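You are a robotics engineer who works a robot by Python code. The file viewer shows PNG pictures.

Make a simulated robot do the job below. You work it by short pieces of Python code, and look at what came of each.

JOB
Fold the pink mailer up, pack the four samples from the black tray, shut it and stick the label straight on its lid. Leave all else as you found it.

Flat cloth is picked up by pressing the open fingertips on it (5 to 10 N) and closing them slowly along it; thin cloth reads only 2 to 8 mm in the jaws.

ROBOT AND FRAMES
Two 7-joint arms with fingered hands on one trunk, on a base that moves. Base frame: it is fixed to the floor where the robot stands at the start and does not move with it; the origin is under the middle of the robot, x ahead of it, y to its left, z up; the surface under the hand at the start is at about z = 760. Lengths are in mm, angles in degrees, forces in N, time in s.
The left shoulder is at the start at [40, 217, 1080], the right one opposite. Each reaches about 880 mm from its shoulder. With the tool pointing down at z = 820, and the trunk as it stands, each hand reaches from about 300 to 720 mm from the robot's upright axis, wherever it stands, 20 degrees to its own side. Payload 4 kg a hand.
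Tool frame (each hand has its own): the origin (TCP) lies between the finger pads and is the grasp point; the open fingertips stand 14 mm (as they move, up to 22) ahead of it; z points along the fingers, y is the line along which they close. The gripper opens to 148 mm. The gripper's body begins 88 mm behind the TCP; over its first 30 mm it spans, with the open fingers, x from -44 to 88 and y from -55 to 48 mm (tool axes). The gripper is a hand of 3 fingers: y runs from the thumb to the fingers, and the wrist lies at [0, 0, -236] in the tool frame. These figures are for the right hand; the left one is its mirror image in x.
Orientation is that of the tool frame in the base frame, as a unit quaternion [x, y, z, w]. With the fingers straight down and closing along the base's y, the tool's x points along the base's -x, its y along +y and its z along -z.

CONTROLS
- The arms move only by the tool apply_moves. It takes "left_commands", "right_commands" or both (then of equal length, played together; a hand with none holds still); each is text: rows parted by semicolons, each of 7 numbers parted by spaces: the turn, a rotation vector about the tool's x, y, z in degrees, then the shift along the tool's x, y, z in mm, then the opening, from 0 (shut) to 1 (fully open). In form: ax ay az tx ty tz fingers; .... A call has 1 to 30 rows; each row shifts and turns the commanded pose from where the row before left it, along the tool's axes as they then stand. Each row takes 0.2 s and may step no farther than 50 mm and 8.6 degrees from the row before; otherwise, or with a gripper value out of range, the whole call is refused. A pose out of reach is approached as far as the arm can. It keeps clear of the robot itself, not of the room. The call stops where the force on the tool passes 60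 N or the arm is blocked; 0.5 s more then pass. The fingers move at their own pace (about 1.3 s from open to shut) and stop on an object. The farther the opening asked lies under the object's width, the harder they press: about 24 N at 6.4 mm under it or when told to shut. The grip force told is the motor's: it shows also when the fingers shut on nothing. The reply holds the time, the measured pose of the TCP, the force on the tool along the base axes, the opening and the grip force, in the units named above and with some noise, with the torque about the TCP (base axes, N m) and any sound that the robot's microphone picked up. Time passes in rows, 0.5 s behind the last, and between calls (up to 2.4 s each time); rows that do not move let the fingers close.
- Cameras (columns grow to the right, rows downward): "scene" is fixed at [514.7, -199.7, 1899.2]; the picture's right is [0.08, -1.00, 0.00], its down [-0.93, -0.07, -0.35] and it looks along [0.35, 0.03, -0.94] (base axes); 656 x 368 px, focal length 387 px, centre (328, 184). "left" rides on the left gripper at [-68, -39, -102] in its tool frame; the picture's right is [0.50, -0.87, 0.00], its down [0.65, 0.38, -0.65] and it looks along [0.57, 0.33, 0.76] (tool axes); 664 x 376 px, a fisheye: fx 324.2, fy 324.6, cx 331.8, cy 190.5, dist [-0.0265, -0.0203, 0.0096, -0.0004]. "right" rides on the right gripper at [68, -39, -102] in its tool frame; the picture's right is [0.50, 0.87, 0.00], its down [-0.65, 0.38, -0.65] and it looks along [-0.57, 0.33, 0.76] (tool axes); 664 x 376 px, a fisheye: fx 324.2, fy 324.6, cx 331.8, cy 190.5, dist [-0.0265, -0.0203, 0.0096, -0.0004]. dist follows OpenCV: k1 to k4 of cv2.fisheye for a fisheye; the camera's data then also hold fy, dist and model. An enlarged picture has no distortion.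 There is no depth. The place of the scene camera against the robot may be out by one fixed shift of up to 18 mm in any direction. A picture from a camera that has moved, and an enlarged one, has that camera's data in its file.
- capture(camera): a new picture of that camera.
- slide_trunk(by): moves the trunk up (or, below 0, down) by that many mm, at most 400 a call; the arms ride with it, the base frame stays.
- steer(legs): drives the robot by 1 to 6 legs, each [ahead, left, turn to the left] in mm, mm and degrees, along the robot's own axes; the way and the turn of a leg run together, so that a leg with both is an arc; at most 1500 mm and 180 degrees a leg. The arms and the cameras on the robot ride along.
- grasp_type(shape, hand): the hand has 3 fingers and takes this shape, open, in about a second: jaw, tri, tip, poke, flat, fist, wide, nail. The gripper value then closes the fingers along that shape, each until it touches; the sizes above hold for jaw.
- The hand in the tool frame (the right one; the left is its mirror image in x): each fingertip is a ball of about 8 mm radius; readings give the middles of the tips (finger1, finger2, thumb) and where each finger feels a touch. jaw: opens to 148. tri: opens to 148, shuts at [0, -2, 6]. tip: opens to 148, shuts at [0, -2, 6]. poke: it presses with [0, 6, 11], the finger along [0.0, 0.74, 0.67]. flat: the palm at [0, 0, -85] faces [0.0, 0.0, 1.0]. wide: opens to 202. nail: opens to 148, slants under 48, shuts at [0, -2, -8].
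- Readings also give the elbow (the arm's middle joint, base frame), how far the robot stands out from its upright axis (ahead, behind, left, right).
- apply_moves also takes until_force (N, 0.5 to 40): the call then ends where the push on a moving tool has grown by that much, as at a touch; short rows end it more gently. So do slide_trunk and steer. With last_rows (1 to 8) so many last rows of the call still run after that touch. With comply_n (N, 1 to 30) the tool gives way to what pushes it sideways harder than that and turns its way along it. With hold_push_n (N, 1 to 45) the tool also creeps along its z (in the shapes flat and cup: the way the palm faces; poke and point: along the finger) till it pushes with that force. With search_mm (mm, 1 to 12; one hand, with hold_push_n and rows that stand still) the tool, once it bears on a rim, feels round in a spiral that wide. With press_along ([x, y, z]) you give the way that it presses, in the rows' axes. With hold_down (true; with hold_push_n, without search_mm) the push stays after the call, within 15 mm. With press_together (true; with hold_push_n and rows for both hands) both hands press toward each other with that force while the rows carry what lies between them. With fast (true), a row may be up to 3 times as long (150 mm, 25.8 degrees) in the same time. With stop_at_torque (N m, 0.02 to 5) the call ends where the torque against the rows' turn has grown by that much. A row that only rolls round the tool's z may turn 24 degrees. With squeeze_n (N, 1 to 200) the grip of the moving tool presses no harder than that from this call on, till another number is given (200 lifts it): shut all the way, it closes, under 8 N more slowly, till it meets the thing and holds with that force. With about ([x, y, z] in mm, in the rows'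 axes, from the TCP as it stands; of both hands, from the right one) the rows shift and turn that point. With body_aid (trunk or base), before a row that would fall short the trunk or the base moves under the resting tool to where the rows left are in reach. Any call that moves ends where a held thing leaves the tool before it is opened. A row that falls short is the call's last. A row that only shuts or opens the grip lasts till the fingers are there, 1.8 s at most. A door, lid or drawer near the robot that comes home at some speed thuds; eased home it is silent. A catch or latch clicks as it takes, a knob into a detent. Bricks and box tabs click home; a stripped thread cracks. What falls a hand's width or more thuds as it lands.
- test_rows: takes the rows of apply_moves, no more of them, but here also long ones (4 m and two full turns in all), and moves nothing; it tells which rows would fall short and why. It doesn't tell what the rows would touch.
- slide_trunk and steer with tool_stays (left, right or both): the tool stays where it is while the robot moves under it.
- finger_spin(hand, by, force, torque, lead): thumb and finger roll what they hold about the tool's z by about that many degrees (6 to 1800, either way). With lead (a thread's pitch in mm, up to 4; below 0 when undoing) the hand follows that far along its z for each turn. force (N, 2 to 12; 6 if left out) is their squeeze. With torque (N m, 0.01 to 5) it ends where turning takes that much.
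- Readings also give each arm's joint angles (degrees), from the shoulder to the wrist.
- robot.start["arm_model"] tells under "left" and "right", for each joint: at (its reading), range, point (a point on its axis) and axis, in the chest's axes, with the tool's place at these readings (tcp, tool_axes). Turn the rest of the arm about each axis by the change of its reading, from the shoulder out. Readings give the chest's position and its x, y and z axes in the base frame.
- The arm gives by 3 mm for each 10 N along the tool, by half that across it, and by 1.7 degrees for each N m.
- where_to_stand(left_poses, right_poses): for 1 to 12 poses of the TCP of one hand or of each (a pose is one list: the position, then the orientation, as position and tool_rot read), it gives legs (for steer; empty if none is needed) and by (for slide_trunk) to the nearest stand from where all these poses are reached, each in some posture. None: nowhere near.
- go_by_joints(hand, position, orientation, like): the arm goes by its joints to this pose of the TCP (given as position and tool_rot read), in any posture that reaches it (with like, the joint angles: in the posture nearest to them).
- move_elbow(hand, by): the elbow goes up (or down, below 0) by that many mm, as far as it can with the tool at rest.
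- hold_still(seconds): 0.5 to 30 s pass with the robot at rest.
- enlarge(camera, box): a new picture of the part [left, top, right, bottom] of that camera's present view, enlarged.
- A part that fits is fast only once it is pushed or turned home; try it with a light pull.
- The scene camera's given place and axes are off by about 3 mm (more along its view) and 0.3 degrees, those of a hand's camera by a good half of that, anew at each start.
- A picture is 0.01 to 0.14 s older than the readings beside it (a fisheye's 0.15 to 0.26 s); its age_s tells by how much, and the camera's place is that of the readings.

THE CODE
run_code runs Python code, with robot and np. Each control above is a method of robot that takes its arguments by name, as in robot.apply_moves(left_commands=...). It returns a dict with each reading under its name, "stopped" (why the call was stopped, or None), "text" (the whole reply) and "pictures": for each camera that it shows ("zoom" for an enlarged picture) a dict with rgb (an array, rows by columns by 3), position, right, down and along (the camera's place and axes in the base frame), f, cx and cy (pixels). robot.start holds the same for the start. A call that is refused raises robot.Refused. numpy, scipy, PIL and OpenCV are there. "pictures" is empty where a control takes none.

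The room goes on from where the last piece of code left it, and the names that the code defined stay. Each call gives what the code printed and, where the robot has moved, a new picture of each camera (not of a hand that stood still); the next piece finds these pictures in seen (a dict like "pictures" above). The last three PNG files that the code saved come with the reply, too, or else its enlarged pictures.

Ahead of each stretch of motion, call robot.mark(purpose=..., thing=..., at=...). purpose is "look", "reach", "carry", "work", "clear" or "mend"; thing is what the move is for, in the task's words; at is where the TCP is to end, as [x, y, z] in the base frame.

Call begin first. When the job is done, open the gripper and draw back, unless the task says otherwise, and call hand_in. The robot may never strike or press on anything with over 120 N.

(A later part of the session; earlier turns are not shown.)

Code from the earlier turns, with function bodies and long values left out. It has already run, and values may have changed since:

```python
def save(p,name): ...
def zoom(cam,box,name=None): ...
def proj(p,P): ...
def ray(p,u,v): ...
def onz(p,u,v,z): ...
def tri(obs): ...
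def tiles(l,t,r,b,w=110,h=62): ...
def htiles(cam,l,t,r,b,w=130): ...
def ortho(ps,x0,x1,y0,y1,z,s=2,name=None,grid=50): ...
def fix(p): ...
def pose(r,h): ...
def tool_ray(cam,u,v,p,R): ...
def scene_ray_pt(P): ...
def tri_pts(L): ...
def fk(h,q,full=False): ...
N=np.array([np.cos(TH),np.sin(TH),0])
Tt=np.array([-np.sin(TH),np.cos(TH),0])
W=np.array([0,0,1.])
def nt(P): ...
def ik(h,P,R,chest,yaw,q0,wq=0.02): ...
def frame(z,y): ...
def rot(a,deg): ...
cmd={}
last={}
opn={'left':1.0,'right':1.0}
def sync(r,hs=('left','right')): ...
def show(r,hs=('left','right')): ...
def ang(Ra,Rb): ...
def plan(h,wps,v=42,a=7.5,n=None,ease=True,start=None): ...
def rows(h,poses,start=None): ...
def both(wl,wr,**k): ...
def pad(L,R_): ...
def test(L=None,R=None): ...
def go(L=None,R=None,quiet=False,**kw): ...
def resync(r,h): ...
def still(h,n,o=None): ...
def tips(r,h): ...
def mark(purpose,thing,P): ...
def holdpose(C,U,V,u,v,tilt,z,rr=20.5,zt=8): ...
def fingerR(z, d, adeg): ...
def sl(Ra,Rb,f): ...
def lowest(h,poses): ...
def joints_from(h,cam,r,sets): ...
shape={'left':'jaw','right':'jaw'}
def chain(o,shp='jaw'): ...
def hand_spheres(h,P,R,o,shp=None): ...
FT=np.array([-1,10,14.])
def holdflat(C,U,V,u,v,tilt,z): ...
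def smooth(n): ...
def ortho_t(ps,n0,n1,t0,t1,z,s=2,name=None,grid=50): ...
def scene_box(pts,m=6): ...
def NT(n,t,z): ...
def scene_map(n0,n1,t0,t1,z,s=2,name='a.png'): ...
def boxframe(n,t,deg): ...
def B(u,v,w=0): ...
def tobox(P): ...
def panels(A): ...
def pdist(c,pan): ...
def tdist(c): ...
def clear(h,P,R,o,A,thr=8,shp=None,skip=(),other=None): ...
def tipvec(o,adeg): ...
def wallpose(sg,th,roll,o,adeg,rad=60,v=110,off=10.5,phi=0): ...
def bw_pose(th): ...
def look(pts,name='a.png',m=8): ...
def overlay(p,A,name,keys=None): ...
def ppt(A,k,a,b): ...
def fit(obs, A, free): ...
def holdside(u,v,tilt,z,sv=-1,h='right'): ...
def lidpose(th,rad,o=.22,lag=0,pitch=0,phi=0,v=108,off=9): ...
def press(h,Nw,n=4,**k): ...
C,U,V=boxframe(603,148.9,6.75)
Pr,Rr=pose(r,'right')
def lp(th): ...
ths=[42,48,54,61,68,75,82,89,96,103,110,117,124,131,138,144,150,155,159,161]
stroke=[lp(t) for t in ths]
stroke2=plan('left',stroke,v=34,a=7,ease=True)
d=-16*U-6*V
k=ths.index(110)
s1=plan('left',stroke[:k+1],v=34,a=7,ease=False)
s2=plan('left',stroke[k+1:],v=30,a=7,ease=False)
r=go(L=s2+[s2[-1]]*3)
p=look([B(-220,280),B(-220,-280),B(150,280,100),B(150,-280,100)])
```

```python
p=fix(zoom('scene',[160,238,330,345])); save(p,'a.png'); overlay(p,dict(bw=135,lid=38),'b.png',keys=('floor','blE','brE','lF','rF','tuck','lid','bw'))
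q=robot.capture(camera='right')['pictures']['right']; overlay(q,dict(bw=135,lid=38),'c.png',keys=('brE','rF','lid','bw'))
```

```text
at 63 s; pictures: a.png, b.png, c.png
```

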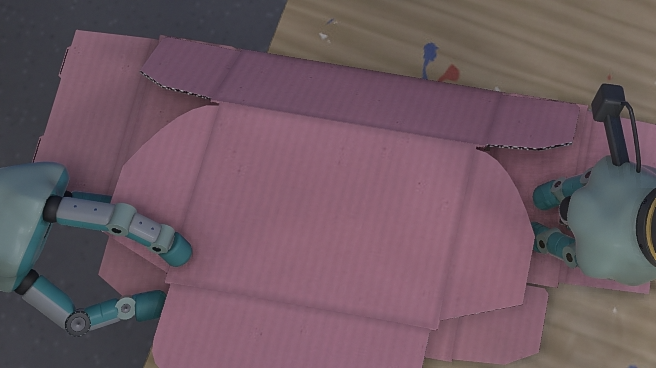

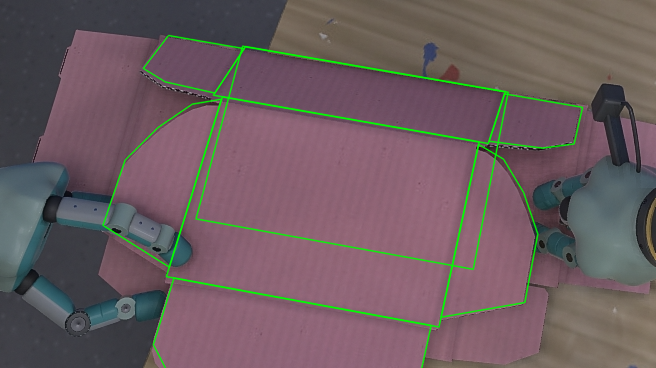

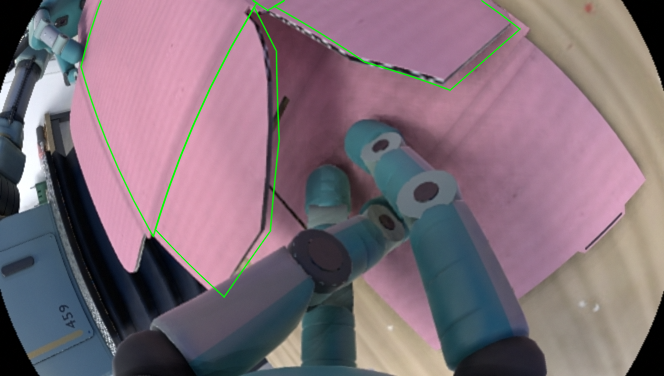

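```python
def lp2(th,o,rad=185): return lidpose(th,rad,o=o,lag=5,pitch=np.interp(th,[95,160],[0,20]),v=100)
back=[lp2(t,float(np.interp(t,[85,125],[.5,.22]))) for t in (155,145,135,125,115,105,95,86,80)]
s3=plan('left',back,v=42,a=8)
mark('clear','pink mailer back wall',s3[-1][0]); r=go(L=s3)
p=fix(zoom('scene',[150,185,340,305])); save(p,'a.png'); overlay(p,dict(bw=80,lid=10),'b.png',keys=('floor','blE','brE','lF','rF','tuck','lid','bw'))
```

```text
t 66.1 stopped: None
  left P [699.7 119.6 953.3] nt [659.54 262.46 953.3 ] F(n,t,w) [ 0.46  0.71 -0.7 ] tq [ 0.02 -0.01 -0.01] w 72.8 g 0.0 q [  59.   49.  -46.   90.  -52.   65. -100.]
     err [-0.01  0.13  0.03] [-0.02  0.2  -0.15]
  >> right_still pressing with: 32
  >> right_touch: [[9.7, 15.4, 22.1], [-17.8, 13.9, 23.7], -]
  >> left joints allow a turn about the tool's z of: [80.0, -330.0]
at 66 s; pictures: scene, left, a.png, b.png
```

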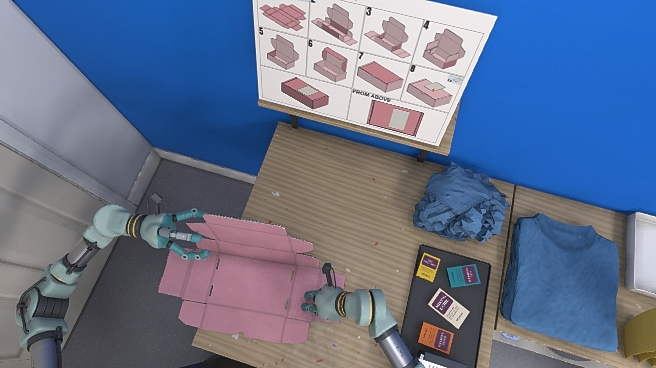

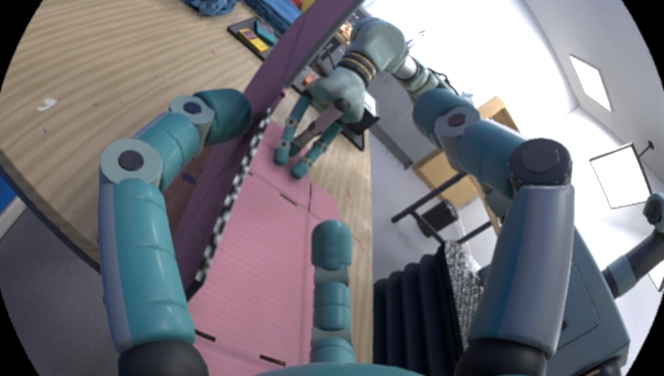

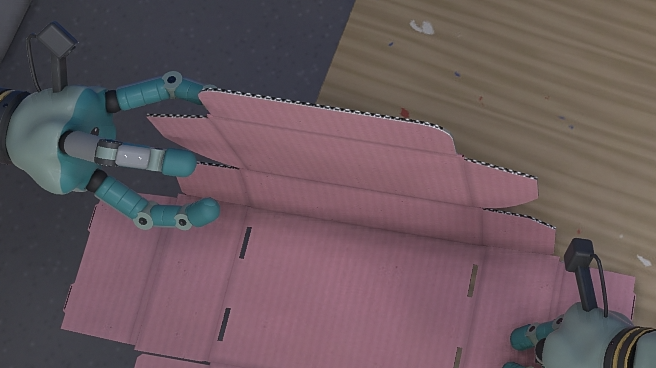

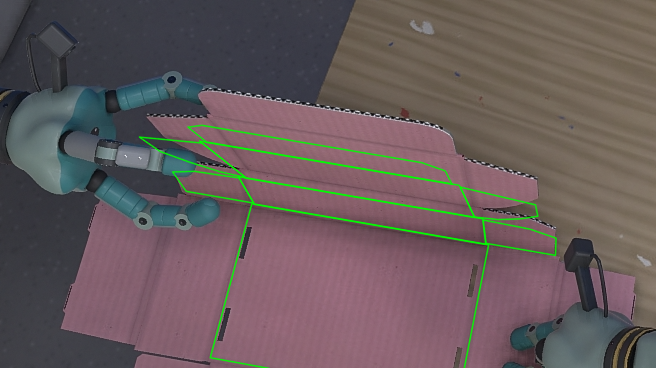

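```python
A=fit([(p,(320,103),'tuck',(64,-80),(64,80)),(p,(487,209),'brE',(0,67),(43,64)),(p,(236,167),'blE',(0,67),(43,64)),(p,(462,156),'rF',(60,113),(0,134))],dict(bw=72,lid=10),['bw','lid'])
overlay(p,A,'b.png',keys=('floor','blE','brE','lF','rF','tuck','lid','bw'))
z=zoom('left',[170,40,330,200],'a.png'); print(last['r'].get('left_touch'))
```

```text
{'bw': np.float64(71.1), 'lid': np.float64(12.8)} res [-0.1 -0.4 -0.5  0.1]
None
at 66 s; pictures: b.png, a.png
```

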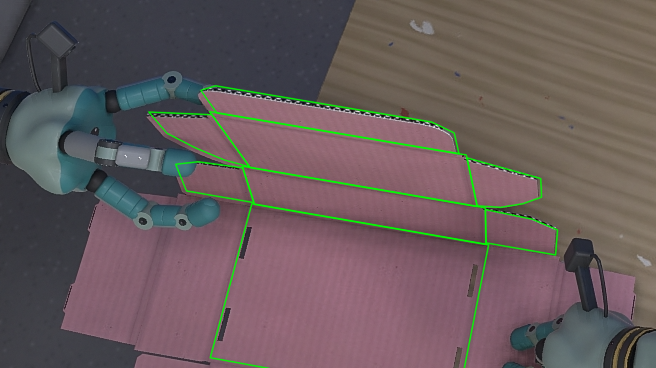

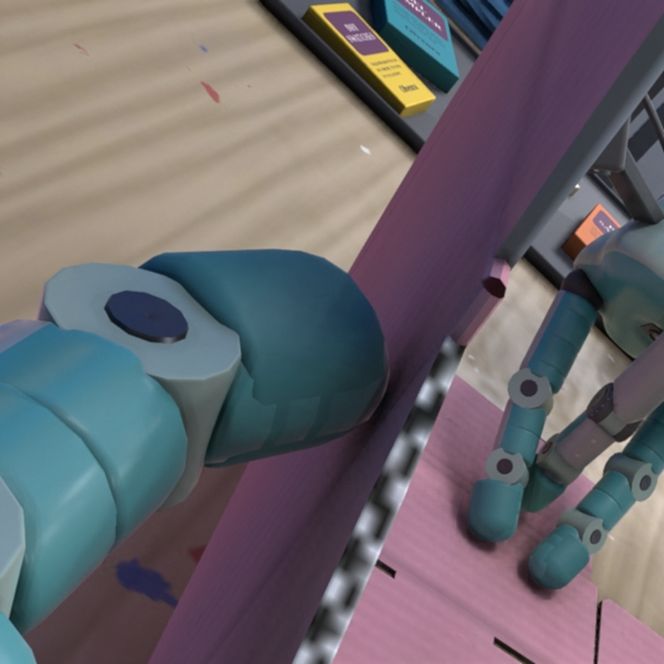

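```python
def unload(h,dz=20):
    resync(last['r'],h); P,R=cmd[h]
    ps=[(P+dz*f*W,R,opn[h]) for f in (.35,.7,1)]
    return ps
ST=dict(bw=68,lid=12)
sync(last['r'],['left']); Pl,Rl=cmd['left']
def flatR(th,gam,roll=None,sg=-1,h='left'):
    # pointer along -v, tool +x toward the wall's inner normal
    ax=-sg*V; Rw=rot(ax,th); n=Rw@W
    z=-V*np.cos(np.radians(gam))+n*np.sin(np.radians(gam))
    x=rot(ax,th if roll is None else roll)@W; x=x-z*(x@z); x/=np.linalg.norm(x)
    return np.stack([x,np.cross(z,x),z],1)
Rf0=flatR(0,16,10); print(ang(Rl,Rf0))
mid=B(-60,235,120)
up=unload('right',22)
a=plan('left',[(Pl+55*V,Rl,.5)],n=3,ease=False)
mark('clear','pink mailer',a[-1][0]); r=go(a,up); sync(r,['right']); print([tobox(x) for x in tips(r,'right')])
Pr,Rr=cmd['right']; Ps,Rs=holdside(22,-25,20,4)
wr=[(0.5*(Pr+Ps)+14*W,sl(Rr,Rs,.5),1),(Ps+5*W,sl(Rr,Rs,.95),1),(Ps,Rs,1)]
Pw=B(-140,215,25)
wl=[(B(40,215,170),sl(Rl,Rf0,.15),.6),(B(-70,228,105),sl(Rl,Rf0,.6),.9),(Pw,Rf0,1)]
a,b=both(wl,wr); test(a,b)
for x,y in zip(a,b): print(tobox(x[0]),clear('left',*x,ST,thr=12),clear('right',*y,ST,thr=8))
```

```text
115.88209681600577
t 68.1 stopped: None
  left P [706.7 175.4 952.9] nt [654.79 318.5  952.9 ] F(n,t,w) [-0.08  0.39 -0.2 ] tq [-0.    0.01  0.01] w 72.9 g 0.1 q [  57.   53.  -43.   87.  -51.   74. -106.]
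     err [ 1.97  1.03 -0.4 ] [-0.03 -0.16  0.16]
  right P [ 581.6 -140.9  800.1] nt [598.19 -16.9  800.1 ] F(n,t,w) [-2.3 -1.2  8.2] tq [-0.04 -0.03 -0.05] w 142.3 g 0.2 q [ 85.  52. -85. 101. -83.  78. -75.]
     err [-3.45 -3.63 -4.66] [-0.68  0.8  -0.08]
  >> right_touch: [[15.4, 28.7, 22.8], -, -]
  >> left joints allow a turn about the tool's z of: [70.0, -330.0]
  >> right joints allow a turn about the tool's z of: [250.0, -90.0]
[array([ -10.1 , -171.99,   13.86]), array([ -38.54, -160.34,   23.17]), array([ -24.93, -197.41,   25.95])]
test 17 every row is in reach
left fingertips at the last pose, as now bent (base frame): [[470.0, 235.0, 755.0], [486.0, 254.0, 827.0], [543.0, 235.0, 779.0]]
right fingertips at the last pose, as now bent (base frame): [[657.0, -17.0, 766.0], [628.0, -1.0, 771.0], [640.0, -36.0, 786.0]]
[ 62.99 176.82 187.16] ['lF:tip150 2'] []
[ 50.6  202.99 177.85] [] []
[ 38.13 215.79 168.63] [] []
[ 24.44 220.4  159.72] [] []
[  9.12 223.96 151.1 ] [] []
[ -7.19 226.51 142.57] [] []
[-23.84 228.13 133.93] [] []
[-40.18 228.89 125.01] [] []
[-55.57 228.84 115.6 ] [] []
[-69.36 228.06 105.52] [] []
[-81.83 226.88  94.69] [] []
[-93.81 225.6   83.17] [] []
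[-105.25  224.07   71.02] [] ['lid:cam 6']
[-116.11  222.16   58.3 ] [] ['lid:cam 3']
[-126.35  219.73   45.05] [] ['lid:cam 1']
[-135.92  216.64   31.32] ['li:f270.1 -1'] ['lid:cam -0']
[-140.  215.   25.] ['ls:tip270 8', 'li:f270.2 -7'] ['floor:tip30 7', 'lid:cam -1']
at 68 s; pictures: scene, right, left
```

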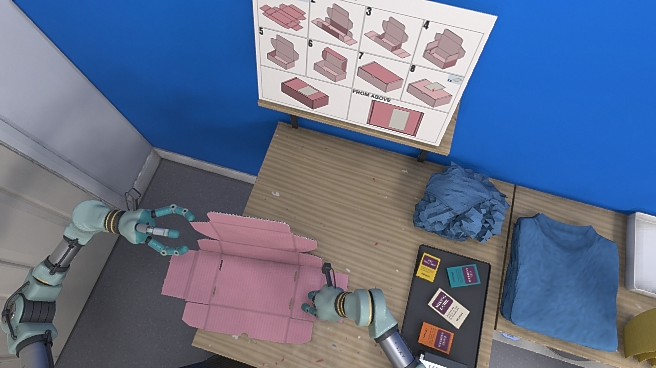

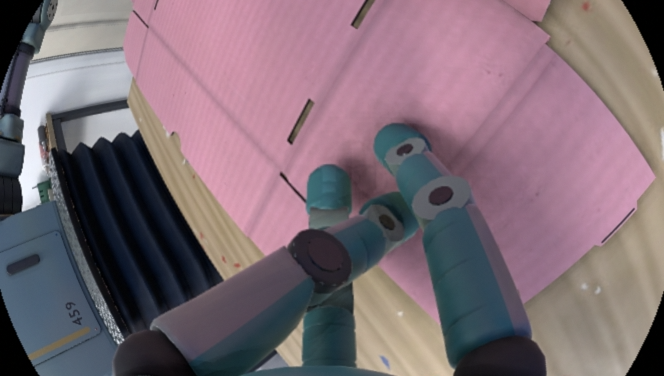

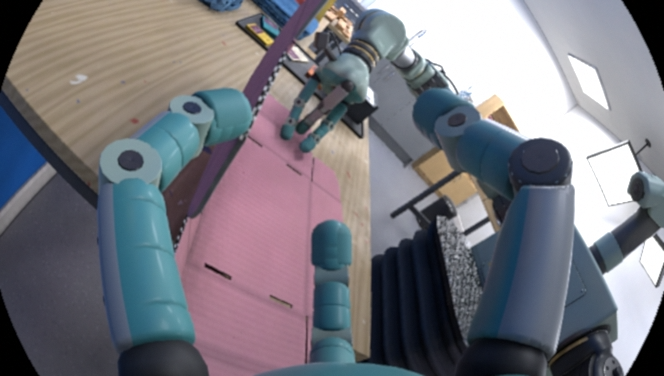

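```python
print(r['right_fingertips'])
Pr,Rr=cmd['right']
mark('clear','pink mailer',Pr+18*W)
r=go(R=[(Pr+9*W,Rr,1),(Pr+18*W,Rr,1)]); sync(r,['right']); print(r['right_fingertips'],[tobox(x) for x in tips(r,'right')])
ps_=scene_map(420,800,-150,450,762,s=2,name='c.png')
```

```text
[[14.7, 21.9, 14.3], [-14.1, 7.7, 14.6], [0.2, 34.0, -11.3]]
t 69.3 stopped: None
  right P [ 583.4 -141.1  813.7] nt [599.99 -16.72 813.7 ] F(n,t,w) [ 0.65 -0.17 -0.2 ] tq [-0.    0.01 -0.04] w 142.3 g 0.0 q [ 87.  52. -84. 100. -83.  80. -75.]
     err [ 1.8 -0.2 -4.4] [ 0.12  0.25 -0.03]
  >> right joints allow a turn about the tool's z of: [250.0, -90.0]
[[13.0, 12.5, 15.2], [-14.1, 7.7, 14.6], [0.2, 34.0, -11.3]] [array([  -9.84, -164.18,   32.77]), array([ -36.8 , -160.34,   36.85]), array([ -23.2 , -197.42,   39.5 ])]
at 69 s; pictures: scene, right, c.png
```

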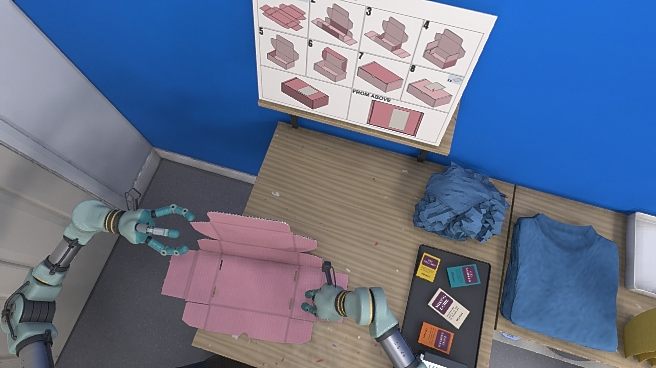

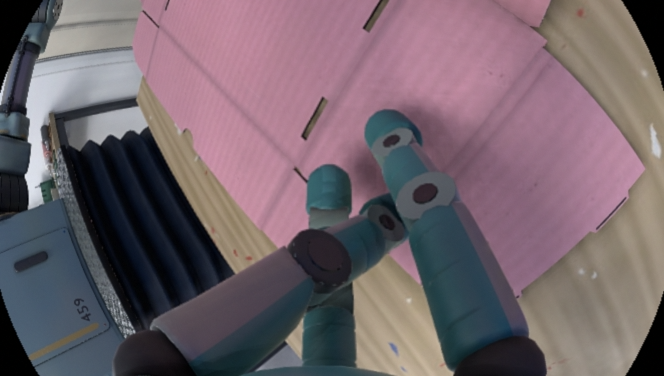

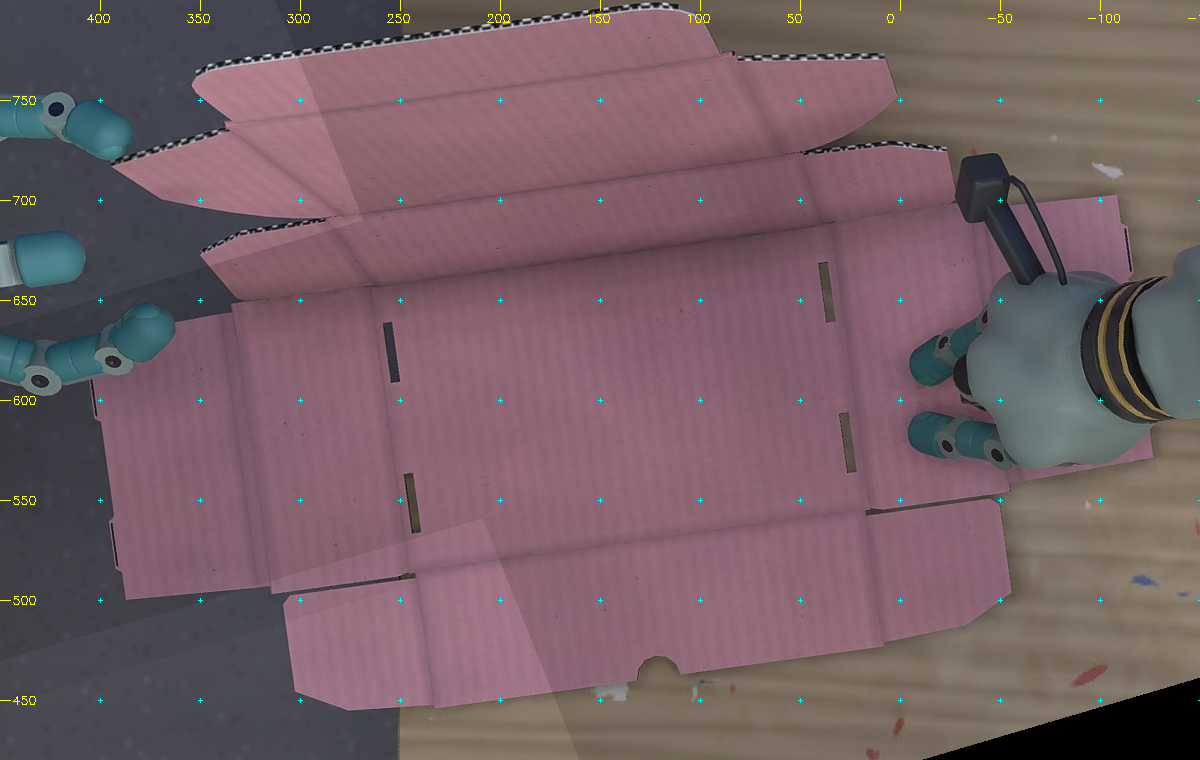

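```python
C,U,V=boxframe(601.5,140.4,7.9)
p=fix(zoom('scene',[150,185,340,305])); overlay(p,dict(bw=68,lid=12),'b.png',keys=('floor','blE','brE','lF','rF','tuck','lid','bw'))
Rp=fingerR(-V,-W,150); Pp=B(-110,169,3.5)
Pl,Rl=cmd['left']
wl=[(B(35,212,165),sl(Rl,Rp,.12),.45),(B(-70,222,100),sl(Rl,Rp,.6),.3),(B(-118,212,28),sl(Rl,Rp,.95),.27),(B(-114,196,7),Rp,.26),(Pp,Rp,.25)]
Cs,Us,Vs=C,U,V
C,U,V=boxframe(609,150,0.5)
def holdside(u,v,tilt,z,sv=-1,h='right',yaw=0):
    R=rot(W,yaw)@rot(U,-sv*tilt)@frame(-W,sv*V)
    return B(u,v,1+10.5+z)-R@FT,R
Ps,Rs=holdside(16,-30,18,14,yaw=10)
print(clear('right',*holdside(16,-30,18,0,yaw=10),1,dict(bw=70,lid=12,fw=135),thr=15,skip=('tip30','tip150','f30.3','f150.3')))
C,U,V=Cs,Us,Vs
Pr,Rr=cmd['right']
wr=[(0.5*(Pr+Ps)+10*W,sl(Rr,Rs,.5),1),(Ps,Rs,1)]
a,b=both(wl,wr); test(a,b)
for x,y in zip(a,b): print(tobox(x[0]),clear('left',*x,ST,thr=8),clear('right',*y,ST,thr=8))
```

```text
['fw:f150.2 8', 'lid:cam 2']
test 13 every row is in reach
left fingertips at the last pose, as now bent (base frame): [[519.0, 183.0, 720.0], [481.0, 185.0, 786.0], [557.0, 180.0, 787.0]]
right fingertips at the last pose, as now bent (base frame): [[651.0, -13.0, 784.0], [623.0, -8.0, 785.0], [637.0, -41.0, 802.0]]
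[ 61.71 186.29 182.97] [] []
[ 37.99 210.88 167.  ] [] []
[ 16.07 216.13 153.33] [] []
[ -5.99 219.58 141.28] [] []
[-27.42 221.69 129.81] [] []
[-47.44 222.56 117.88] [] []
[-65.26 222.28 104.43] [] []
[-81.66 221.    88.91] [] []
[-98.65 218.84  71.75] [] []
[-112.22  215.9    52.22] [] []
[-118.    212.24   29.46] [] []
[-112.56  187.62    5.06] [] ['lid:cam 4']
[-110.   169.     3.5] ['flE:tip270 8', 'li:palm 2'] ['lid:cam 3']
at 69 s; pictures: scene, b.png
```

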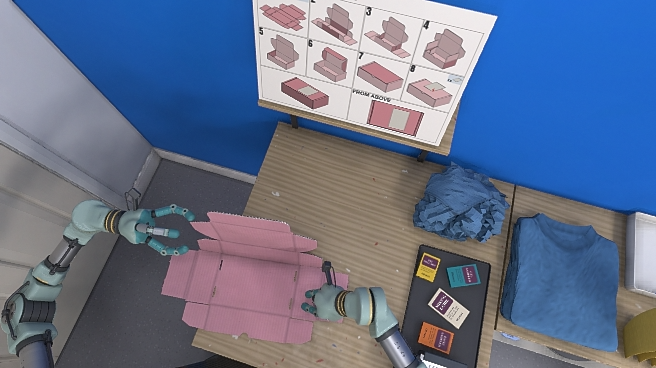

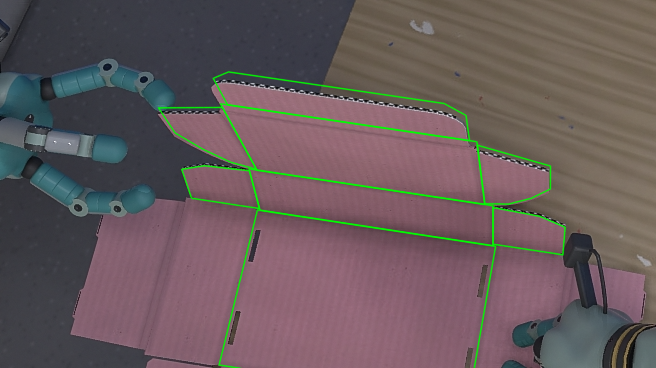

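```python
def holdside(u,v,tilt,z,sv=-1,h='right',yaw=0):
    R=rot(U,-sv*tilt)@rot(W,yaw)@frame(-W,sv*V)
    return B(u,v,1+10.5+z)-R@FT,R
C,U,V=boxframe(609,150,0.5)
Ps,Rs=holdside(18,-42,10,14,yaw=30)
print(clear('right',*holdside(18,-42,10,0,yaw=30),1,dict(bw=70,lid=12,fw=135),thr=18,skip=('tip30','tip150','f30.3','f150.3')))
C,U,V=Cs,Us,Vs
Pp=B(-115,170,3.5)
wl=[(B(35,212,165),sl(Rl,Rp,.12),.45),(B(-70,222,100),sl(Rl,Rp,.6),.3),(B(-120,214,28),sl(Rl,Rp,.95),.27),(B(-118,198,7),Rp,.26),(Pp,Rp,.25)]
wr=[(0.5*(Pr+Ps)+10*W-8*U,sl(Rr,Rs,.6),1),(Ps,Rs,1)]
a,b=both(wl,wr,v=36); test(a,b)
bad=[(clear('left',*x,ST,thr=4),clear('right',*y,ST,thr=4)) for x,y in zip(a,b)]; print(bad)
if not any(x or y for x,y in bad):
    mark('mend','pink mailer front ear',Pp); r=go(a,b)
```

```text
['fw:f150.2 12']
test 13 every row is in reach
left fingertips at the last pose, as now bent (base frame): [[514.0, 184.0, 720.0], [476.0, 187.0, 786.0], [553.0, 181.0, 787.0]]
right fingertips at the last pose, as now bent (base frame): [[651.0, -21.0, 786.0], [623.0, -25.0, 784.0], [644.0, -49.0, 807.0]]
[([], []), ([], []), ([], []), ([], []), ([], []), ([], []), ([], []), ([], []), ([], []), ([], []), ([], []), ([], []), ([], [])]
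t 72.4 stopped: None
  left P [516.2 189.3 766.8] nt [465.56 292.49 766.8 ] F(n,t,w) [ 0.28 -0.86  0.1 ] tq [0.   0.03 0.01] w 36.1 g 0.1 q [ 24.  72. -57. 117. -21.  48. -72.]
     err [ 1.2  -0.76  2.3 ] [-0.1  -0.23  0.22]
  right P [633.7 -16.3 800. ] nt [623.24 115.81 800.  ] F(n,t,w) [-0.07  0.8  -0.1 ] tq [-0.03 -0.01 -0.03] w 142.3 g 0.0 q [ 101.   20.  -98.   93. -104.   90.  -75.]
     err [ 0.29  1.06 -1.88] [-0.06 -0.03  0.1 ]
  >> left joints allow a turn about the tool's z of: [130.0, -290.0]
  >> right joints allow a turn about the tool's z of: [280.0, -90.0]
at 72 s; pictures: scene, right, left
```

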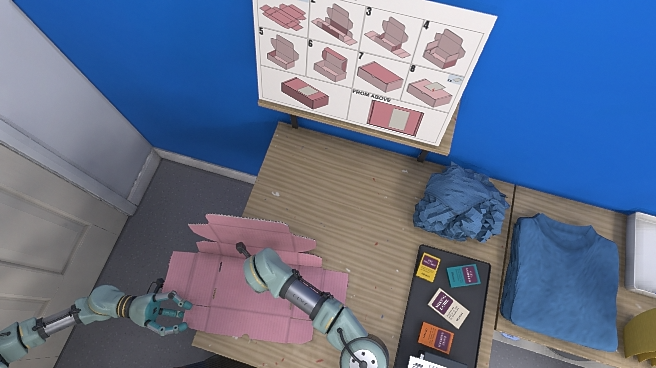

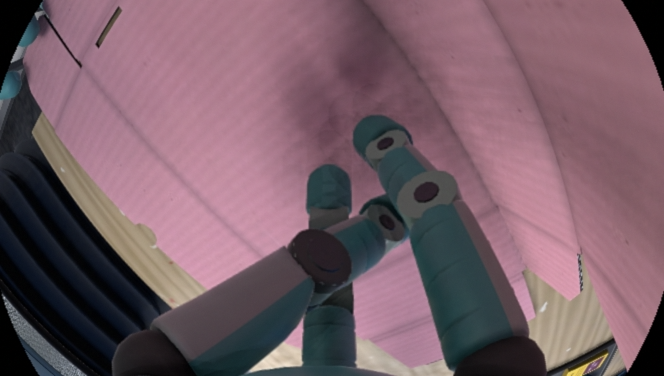

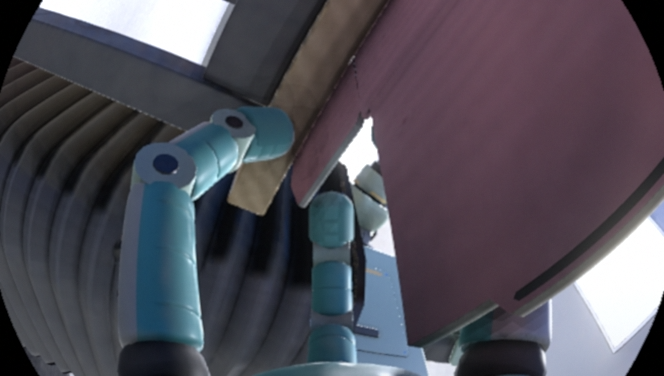

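```python
mark('mend','pink mailer front ear',cmd['left'][0])
r=go(L=still('left',1,0.0),squeeze_n=12)
P0,R0=cmd['left']; d=22*N+46*Tt
ps=[(P0+d*s,rot(W,-6*s)@R0,0) for s in smooth(4)]
mark('mend','pink mailer',ps[-1][0]); r=go(L=ps)
ps_=scene_map(420,800,-150,450,762,s=2,name='c.png')
```

```text
t 74.4 stopped: None
  left P [516.3 189.6 766.5] nt [465.6 292.8 766.5] F(n,t,w) [ 0.55 -0.19  0.2 ] tq [ 0.02 -0.03  0.03] w 0.4 g 11.4 q [ 24.  72. -57. 117. -21.  48. -72.]
     err [ 1.3  -0.46  2.  ] [ 0.09 -0.16  0.21]
  >> left_mean force: [0.07, -0.18, 0.0]
  >> left_touch: [[-5.3, 3.1, 7.0], -, -]
  >> right_mean force: [0.02, -0.01, 0.19]
  >> left joints allow a turn about the tool's z of: [130.0, -290.0]
t 75.6 stopped: None
  left P [546.1 231.1 765. ] nt [486.12 339.59 765.  ] F(n,t,w) [-0.48  0.82  0.3 ] tq [ 0.01 -0.01  0.  ] w 0.1 g 12.2 q [ 30.  71. -57. 104. -30.  69. -73.]
     err [0.02 0.62 0.5 ] [-0.16 -0.05  0.26]
  >> left_touch: [[-5.0, 3.6, 5.6], -, -]
  >> left joints allow a turn about the tool's z of: [120.0, -280.0]
at 76 s; pictures: scene, left, c.png
```

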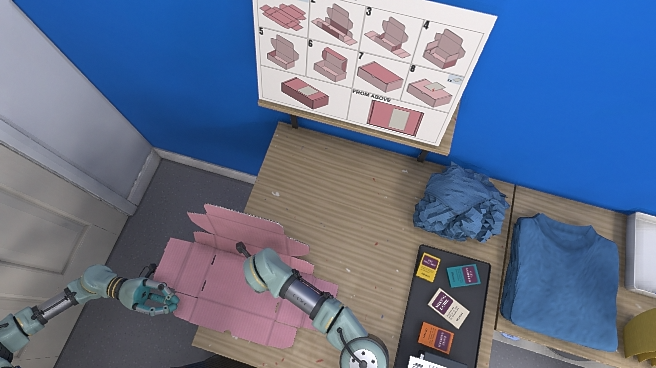

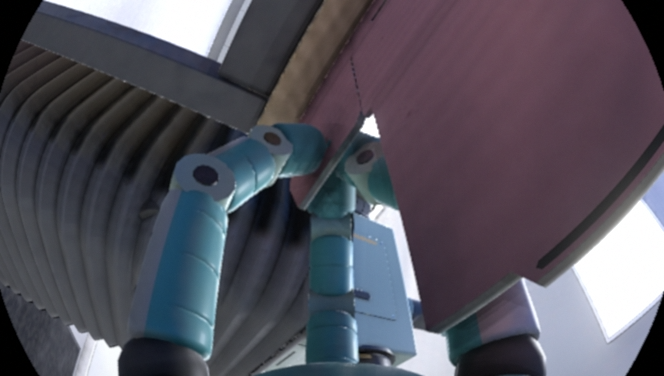

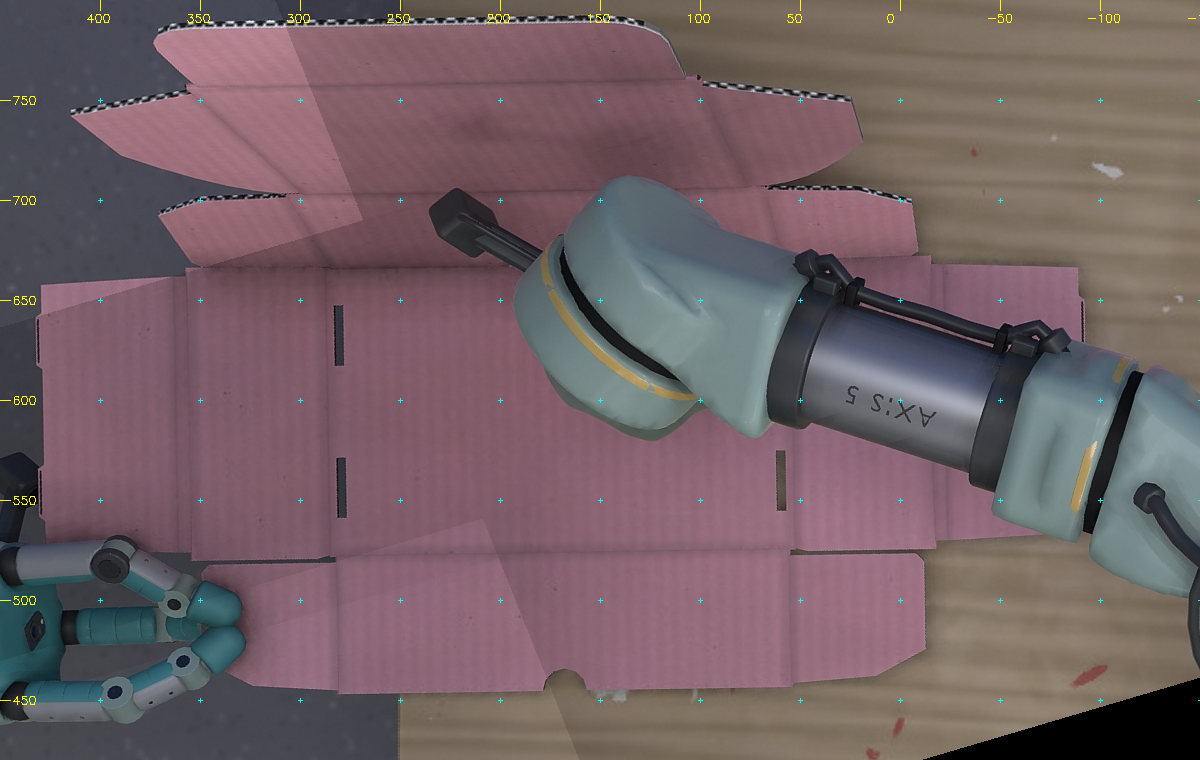

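```python
C,U,V=boxframe(596.2,170.1,1.0); ST=dict(bw=70,lid=12)
sync(last['r'])
Ps,Rs=holdside(17,-40,10,2,yaw=30)
print(clear('right',*cmd['right'],1,ST,thr=15),clear('right',Ps,Rs,1,{**ST,'fw':135},thr=15,skip=('tip30','tip150','f30.3','f150.3')))
mark('reach','pink mailer floor',Ps)
r=go(R=plan('right',[(Ps+7*W,Rs,1),(Ps,Rs,1)],v=16,ease=False),quiet=True)
r=press('right',34)
Rf0=flatR(0,16,8)
P0,R0=cmd['left']; Pw=B(-134,218,-32)
wl=[(P0+5*V,R0,.15),(P0+32*V-6*U-3*W,R0,.2),(Pw,Rf0,.3)]
a=plan('left',wl,v=30); print([clear('left',*x,ST,thr=3) for x in a], clear('left',Pw,Rf0,1,ST,shp='flat',thr=15))
mark('clear','pink mailer front ear',Pw); r=go(L=a,quiet=True)
r=robot.grasp_type(shape='flat',hand='left'); shape['left']='flat'; opn['left']=1.0; show(r); print(r['left_fingertips'],[tobox(x) for x in tips(r,'left')])
```

```text
['floor:tip150 14'] ['fw:f150.2 11']
t 77.9 stopped: None
  right P [624.2   4.  786.7] nt [609.73 133.69 786.7 ] F(n,t,w) [-3.4  -9.51 33.6 ] tq [-0.62  0.29  0.  ] w 142.3 g 0.1 q [ 100.   17.  -98.   93. -105.   90.  -72.]
     err [-0.59 -3.17 -3.18] [-0.68  0.2  -0.28]
  >> left_mean force: [1.65, 0.43, 0.11]
  >> left_touch: [[-4.4, 2.6, 5.4], -, -]
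  >> right_mean force: [-3.81, -5.59, 21.44]
  >> right_still pressing with: 34
  >> right_touch: [-, [-13.3, 11.0, 22.6], -]
  >> right joints allow a turn about the tool's z of: [270.0, -100.0]
[['flE:tip150 2', 'li:palm 3'], [], [], ['li:f270.1 -2'], ['li:f270.1 -10'], [], [], [], []] []
t 82.0 stopped: None
  left P [526.5 281.3 728.5] nt [456.51 384.62 728.5 ] F(n,t,w) [-0.22 -0.87  0.3 ] tq [ 0.02 -0.04 -0.05] w 142.2 g 0.1 q [ 24.  66. -63.  87. -28.  97. -62.]
     err [-2.1  -0.69 -0.5 ] [ 0.27 -0.11  0.08]
  right P [626.5   5.7 788.1] nt [611.62 135.83 788.1 ] F(n,t,w) [-4.16 -4.46 35.  ] tq [-0.66  0.27 -0.02] w 141.9 g 0.1 q [ 100.   17.  -98.   93. -105.   89.  -72.]
     err [ 1.35 -0.42 11.57] [ 0.02 -0.11 -0.01]
  >> right_still pressing with: 34
  >> right_touch: [-, [-14.2, 12.8, 23.5], -]
[[-14.5, 12.9, 14.0], [16.6, 9.4, 14.8], [-0.6, 29.9, -8.1]] [array([-150.76,  200.05,  -40.74]), array([-142.83,  207.48,  -11.38]), array([-165.61,  225.69,  -31.13])]
at 82 s; pictures: scene, right, left
```

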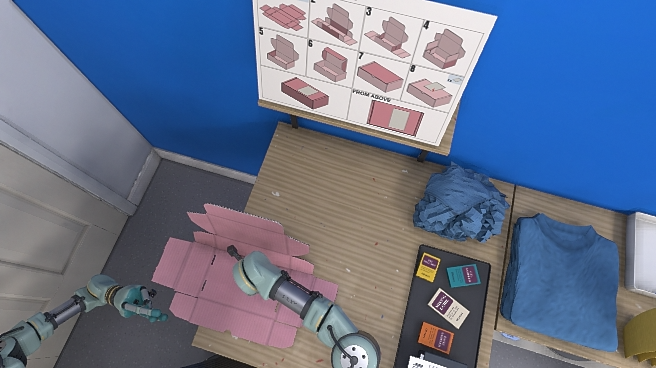

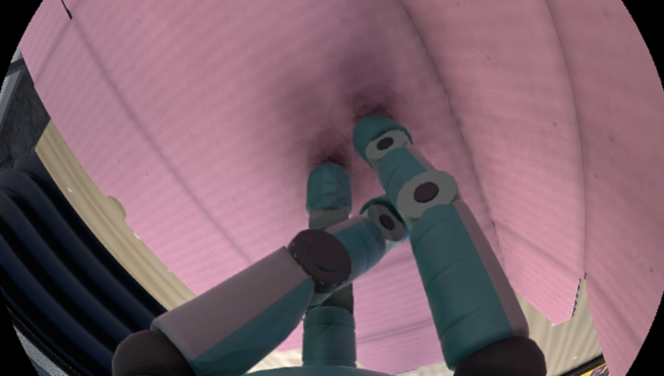

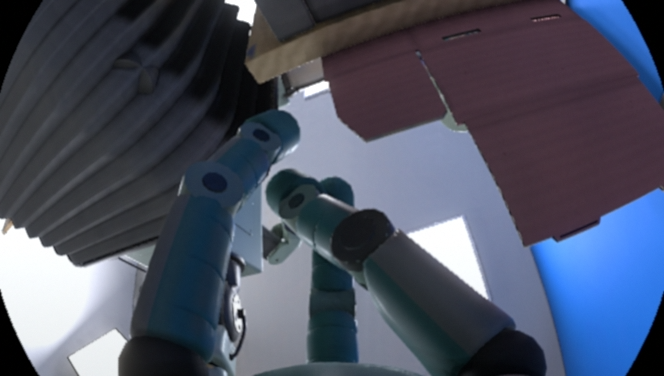

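```python
OFF={'left':-3.5*N,'right':0*N}
TL=np.array([16.6,9.4,14.8])
def fwpose(th,rad=59,off=10,v=None,gam=None):
    Rw=rot(V,th); v=np.interp(th,[35,90],[110,101]) if v is None else v
    gam=np.interp(th,[0,90,135],[17,20,30]) if gam is None else gam
    R=flatR(th,gam,np.interp(th,[0,135],[8,120]))
    tip=B(-72,v)+Rw@(-rad*U-off*W)
    return tip-R@TL+OFF['left'],R,1
sync(last['r'],['left'])
st0=fwpose(-8)
ap=plan('left',[(st0[0]+45*V-3*W,st0[1],1),st0],v=36,ease=False)
ths=[-3,3,10,18,26,34,42,50,58,66,74,82,90,98,106,114,121,127,132,136]
strk=[fwpose(t) for t in ths]
Pr,Rr=pose(last['r'],'right'); oth=('right',Pr,Rr,1)
print([clear('left',x[0]-OFF['left'],*x[1:],ST,thr=5) for x in ap])
for t,x in zip(ths,strk): print(t,clear('left',x[0]-OFF['left'],*x[1:],{**ST,'fw':max(t,0)},thr=8,skip=('tip30','f30.3'),other=oth))
s=plan('left',strk,v=40,a=8,ease=False,start=st0); test(ap+s); print(len(s))
```

```text
[[], [], []]
-3 ['flE:f30.2 5']
3 ['flE:f30.2 2']
10 ['flE:f30.2 2']
18 ['flE:f30.2 2']
26 ['flE:f30.2 2']
34 ['flE:f30.2 3']
42 ['flE:f30.2 3']
50 ['flE:f30.2 3']
58 ['flE:f30.2 3']
66 ['flE:f30.2 3']
74 ['flE:f30.2 4']
82 ['flE:f30.2 4']
90 ['flE:f30.2 4']
98 ['flE:f30.2 5']
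106 ['flE:f30.2 6']
114 ['flE:f30.2 6']
121 ['flE:f30.2 7']
127 ['flE:f30.2 8']
132 []
136 []
test 18 every row is in reach
left fingertips at the last pose, as now bent (base frame): [[574.0, 140.0, 824.0], [600.0, 149.0, 809.0], [590.0, 160.0, 841.0]]
15
at 82 s; pictures: scene
```

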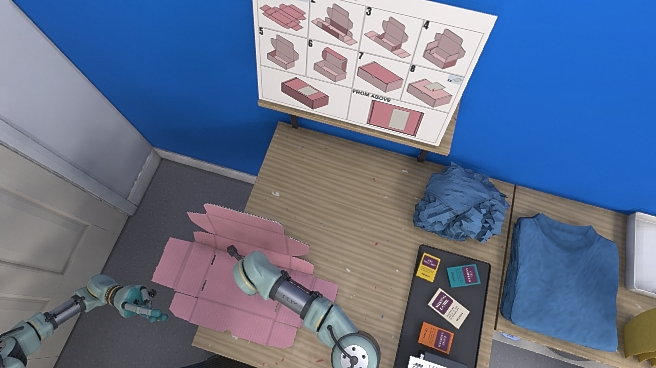

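```python
mark('reach','pink mailer front wall',st0[0]); r=go(L=ap,quiet=True)
s=plan('left',strk[:-2],v=40,a=7.5,ease=False)
mark('work','pink mailer front wall',s[-1][0]); r=go(L=s+[s[-1]]*2); print(r['left_fingertips'],tobox(tips(r,'left')[1]))
p=fix(zoom('scene',[150,235,340,345])); save(p,'a.png'); overlay(p,{**ST,'fw':127},'b.png',keys=('floor','flE','frE','fw','lo','ro'))
```

```text
t 87.2 stopped: None
  left P [567.  161.5 817.7] nt [521.03 275.86 817.7 ] F(n,t,w) [-0.73  0.56  4.2 ] tq [-0.03 -0.07 -0.01] w 142.2 g 0.0 q [  92.   75. -117.  133.    5.    7.   81.]
     err [-2.22 -0.24  2.94] [-0.55 -0.07 -0.23]
  >> left_mean force: [-2.23, 0.61, 2.1]
  >> left_touch: [-, [18.9, 6.7, 21.5], -]
  >> right_mean force: [0.13, -1.11, 30.96]
  >> right_still pressing with: 34
  >> right_touch: [[10.0, 18.3, 21.6], [-16.5, 12.1, 21.1], -]
  >> left joints allow a turn about the tool's z of: [320.0, -150.0]
[[-12.1, 13.3, 14.2], [11.3, 8.7, 15.4], [0.2, 32.9, -11.1]] [-54.64  97.47  57.  ]
at 87 s; pictures: scene, left, a.png, b.png
```

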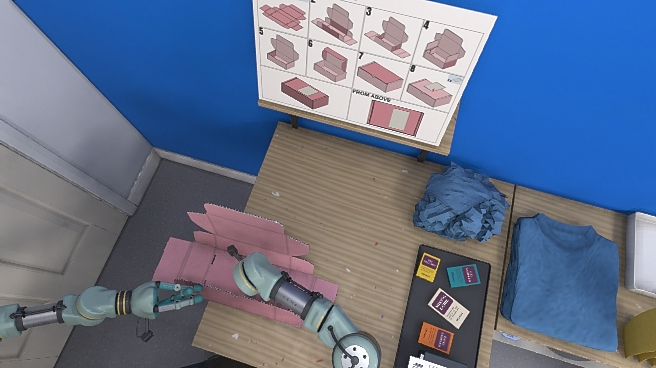

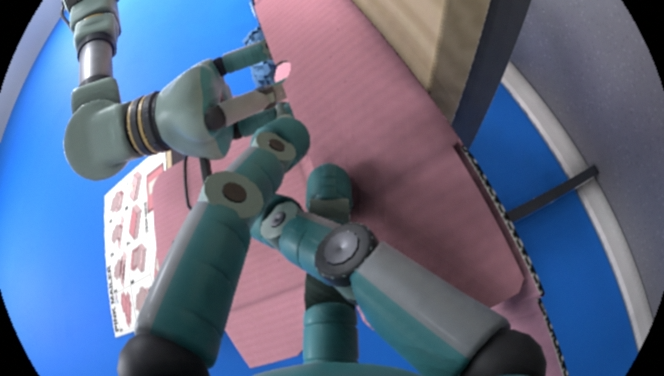

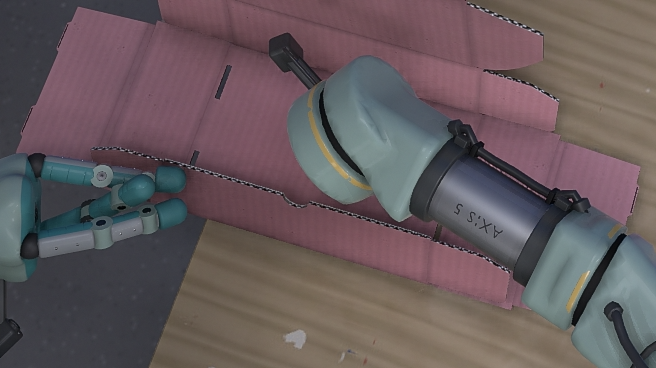

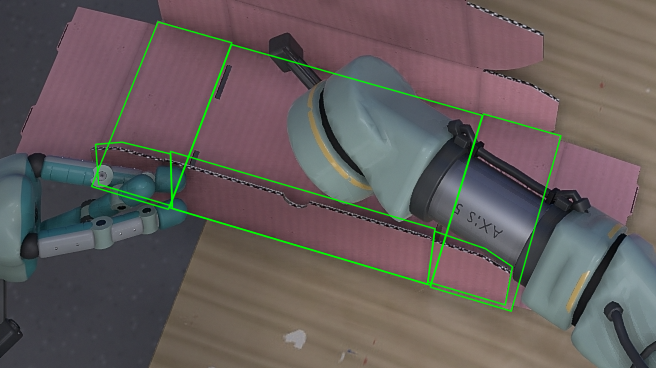

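```python
A=fit([(p,(240,183),'fw',(70,-100),(70,100)),(p,(400,229),'fw',(70,-100),(70,100))],{**ST,'fw':117},['fw'])
def fwp2(t):
    P,R,o=fwpose(min(t,135)); Rw=rot(V,t); tip=B(-72,101)+Rw@(-59*U-10*W)
    R=fwpose(127)[1]; return tip-R@TL+OFF['left'],R,1
ps=[fwp2(t) for t in (131,135,139,143,146,149)]
print([clear('left',x[0]-OFF['left'],*x[1:],{**ST},thr=6,other=oth) for x in ps])
mark('work','pink mailer front wall',ps[-1][0]); r=go(L=ps,until_force=5); print(r['left_fingertips'],tobox(tips(r,'left')[1]))
p=fix(zoom('scene',[150,235,340,345])); overlay(p,{**ST,'fw':135},'b.png',keys=('floor','flE','frE','fw','lo','ro'))
```

```text
{'fw': np.float64(118.9)} res [-0.5  0.4]
[[], [], [], [], [], []]
t 89.0 stopped: stopped in row 6 (left hand): the force on the tool changed by as much as was asked; the commanded pose now lies on the row's line, as far along as the tool got
  left P [581.2 160.5 807.6] nt [535.13 277.83 807.6 ] F(n,t,w) [-3.24 -1.1   3.4 ] tq [-0.06 -0.07 -0.09] w 142.2 g 0.0 q [  89.   74. -115.  129.    5.    9.   79.]
     err [-5.59  2.17  7.02] [-0.55 -0.07 -0.23]
  >> left_touch: [-, [18.8, 4.7, 23.2], -]
  >> right_still pressing with: 34
  >> right_touch: [-, [-12.9, 12.2, 21.7], -]
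  >> left joints allow a turn about the tool's z of: [320.0, -150.0]
  >> stopped in row 6 (left hand): the force on the tool changed by as much as was asked; the commanded pose now lies on the row's line, as far along as the tool got
[[-12.1, 13.3, 14.2], [13.9, 6.9, 15.4], [0.2, 32.9, -11.1]] [-39.03 100.58  44.48]
at 89 s; pictures: scene, right, left, b.png
```

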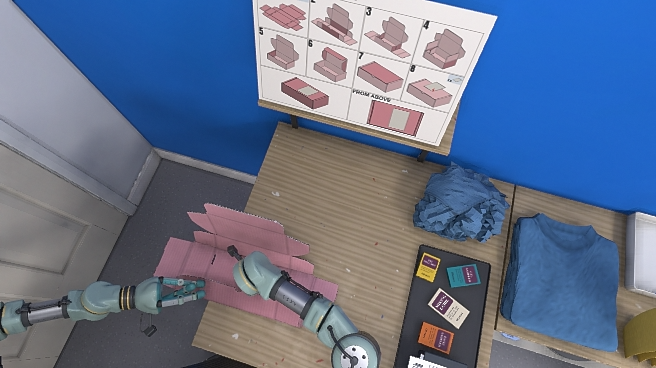

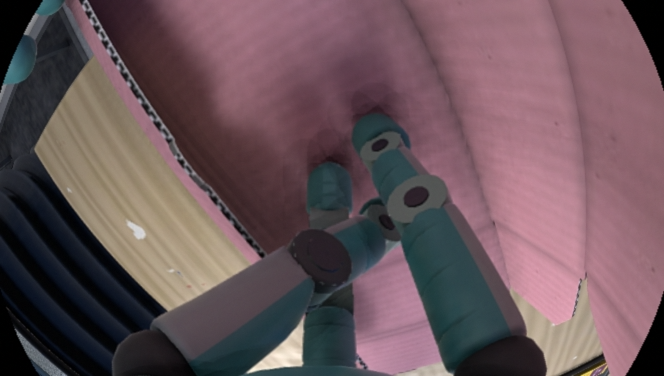

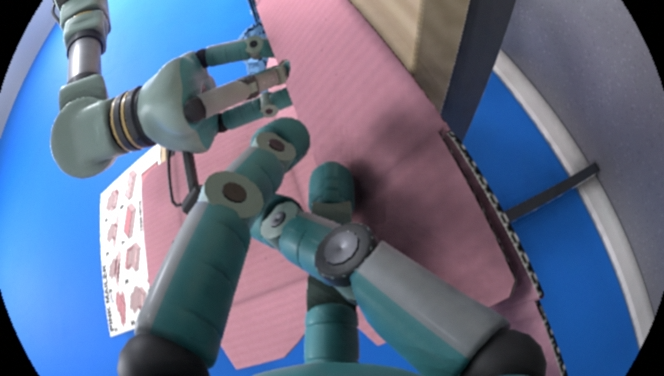

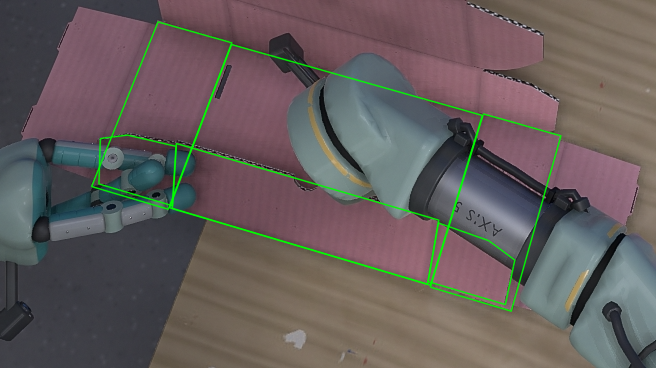

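```python
def earpose(h,sg,sv,phi,th,a=53,b=38,off=10,yaw=0,pitch=25,tipv=None):
    t=np.radians(th);f=np.radians(phi)
    d=sg*U*np.cos(t)+W*np.sin(t); n=-sg*U*np.sin(t)+W*np.cos(t)
    e=sv*V*np.cos(f)+n*np.sin(f); m=sv*V*np.sin(f)-n*np.cos(f)
    tip=B(sg*72,sv*113.5)+a*e+b*d+off*m
    y_=np.radians(yaw);p_=np.radians(pitch)
    z=(-sv*V*np.cos(y_)+U*np.sin(y_))*np.cos(p_)-W*np.sin(p_)
    R=frame(z,W)
    if tipv is None:
        sx=np.sign(R[:,0]@(-sg*U)); tipv=np.array([13.5*sx,10,15.])
    return tip-R@tipv+OFF[h],R,1
phs=[0,15,30,45,60,75,90,105,120,132]
def thw(phi,rest=74): return rest+np.interp(phi,[0,15,45,90,135],[4,14,10,0,-7])
def fl(phi): return earpose('left',-1,1,phi,thw(phi),yaw=np.interp(phi,[0,60,90,135],[14,0,-14,-52]),pitch=np.interp(phi,[0,90,135],[22,25,32]))
for f in phs:
    x=fl(f); print(f,tobox(x[0]),clear('left',x[0]-OFF['left'],*x[1:],{**ST,'fw':thw(f),'flE':f},thr=8,skip=('tip30','f30.3'),other=oth))
sync(last['r'],['left'])
pre=earpose('left',-1,1,0,72,off=17,yaw=14,pitch=22)
def fwr(t,v):
    Rw=rot(V,t); tip=B(-72,v)+Rw@(-56*U-12*W); R=sl(pre[1],cmd['left'][1],(t-70)/70); return tip-R@TL+OFF['left'],R,1
ret=plan('left',[fwr(125,106),fwr(100,122),fwr(80,145),pre],v=30)
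sw=plan('left',[fl(f) for f in phs],v=22,a=7,ease=False,start=pre); print(len(ret),len(sw)); test(ret+sw)
```

```text
0 [-110.55  180.42   31.44] ['flE:f30.2 0']
15 [-89.27 182.27  34.62] ['flE:f30.2 5']
30 [-75.91 180.4   35.81] ['flE:f30.2 8']
45 [-63.79 174.99  37.78] []
60 [-54.8  166.49  41.1 ] []
75 [-47.64 156.25  44.85] []
90 [-43.81 144.12  48.41] []
105 [-40.42 131.57  50.99] []
120 [-40.33 118.19  52.25] ['flE:tip150 8']
132 [-42.58 107.5   52.08] ['flE:tip150 7', 'lF:wrist 6']
5 11
test 16 every row is in reach
left fingertips at the last pose, as now bent (base frame): [[576.0, 156.0, 815.0], [591.0, 135.0, 809.0], [592.0, 151.0, 845.0]]
at 89 s; pictures: scene
```

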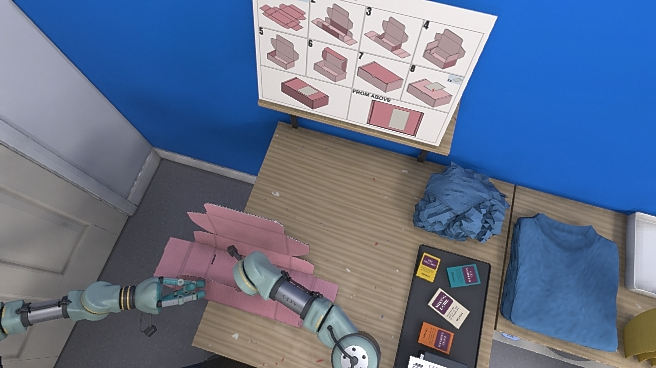

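```python
mark('reach','pink mailer front left ear',pre[0]); r=go(L=plan('left',[fwr(125,103),fwr(100,112),fwr(78,138),pre],v=24))
print(tobox(tips(r,'left')[1]))
p=fix(zoom('scene',[150,235,340,345])); overlay(p,{**ST,'fw':74},'b.png',keys=('floor','flE','frE','fw','lo','ro')); save(p,'a.png')
```

```text
t 90.8 stopped: None
  left P [539.1 241.1 788.6] nt [477.19 347.92 788.6 ] F(n,t,w) [0.33 0.38 0.  ] tq [-0.01  0.02  0.02] w 142.2 g 0.1 q [ 111.   85. -136.  126.  -31.   35.   76.]
     err [ 4.7  -1.48  0.37] [0.17 0.24 0.02]
  >> right_still pressing with: 34
  >> right_touch: [-, [-13.7, 12.6, 23.3], -]
  >> left joints allow a turn about the tool's z of: [250.0, -100.0]
[-98.31 166.87  28.12]
at 91 s; pictures: scene, left, b.png, a.png
```

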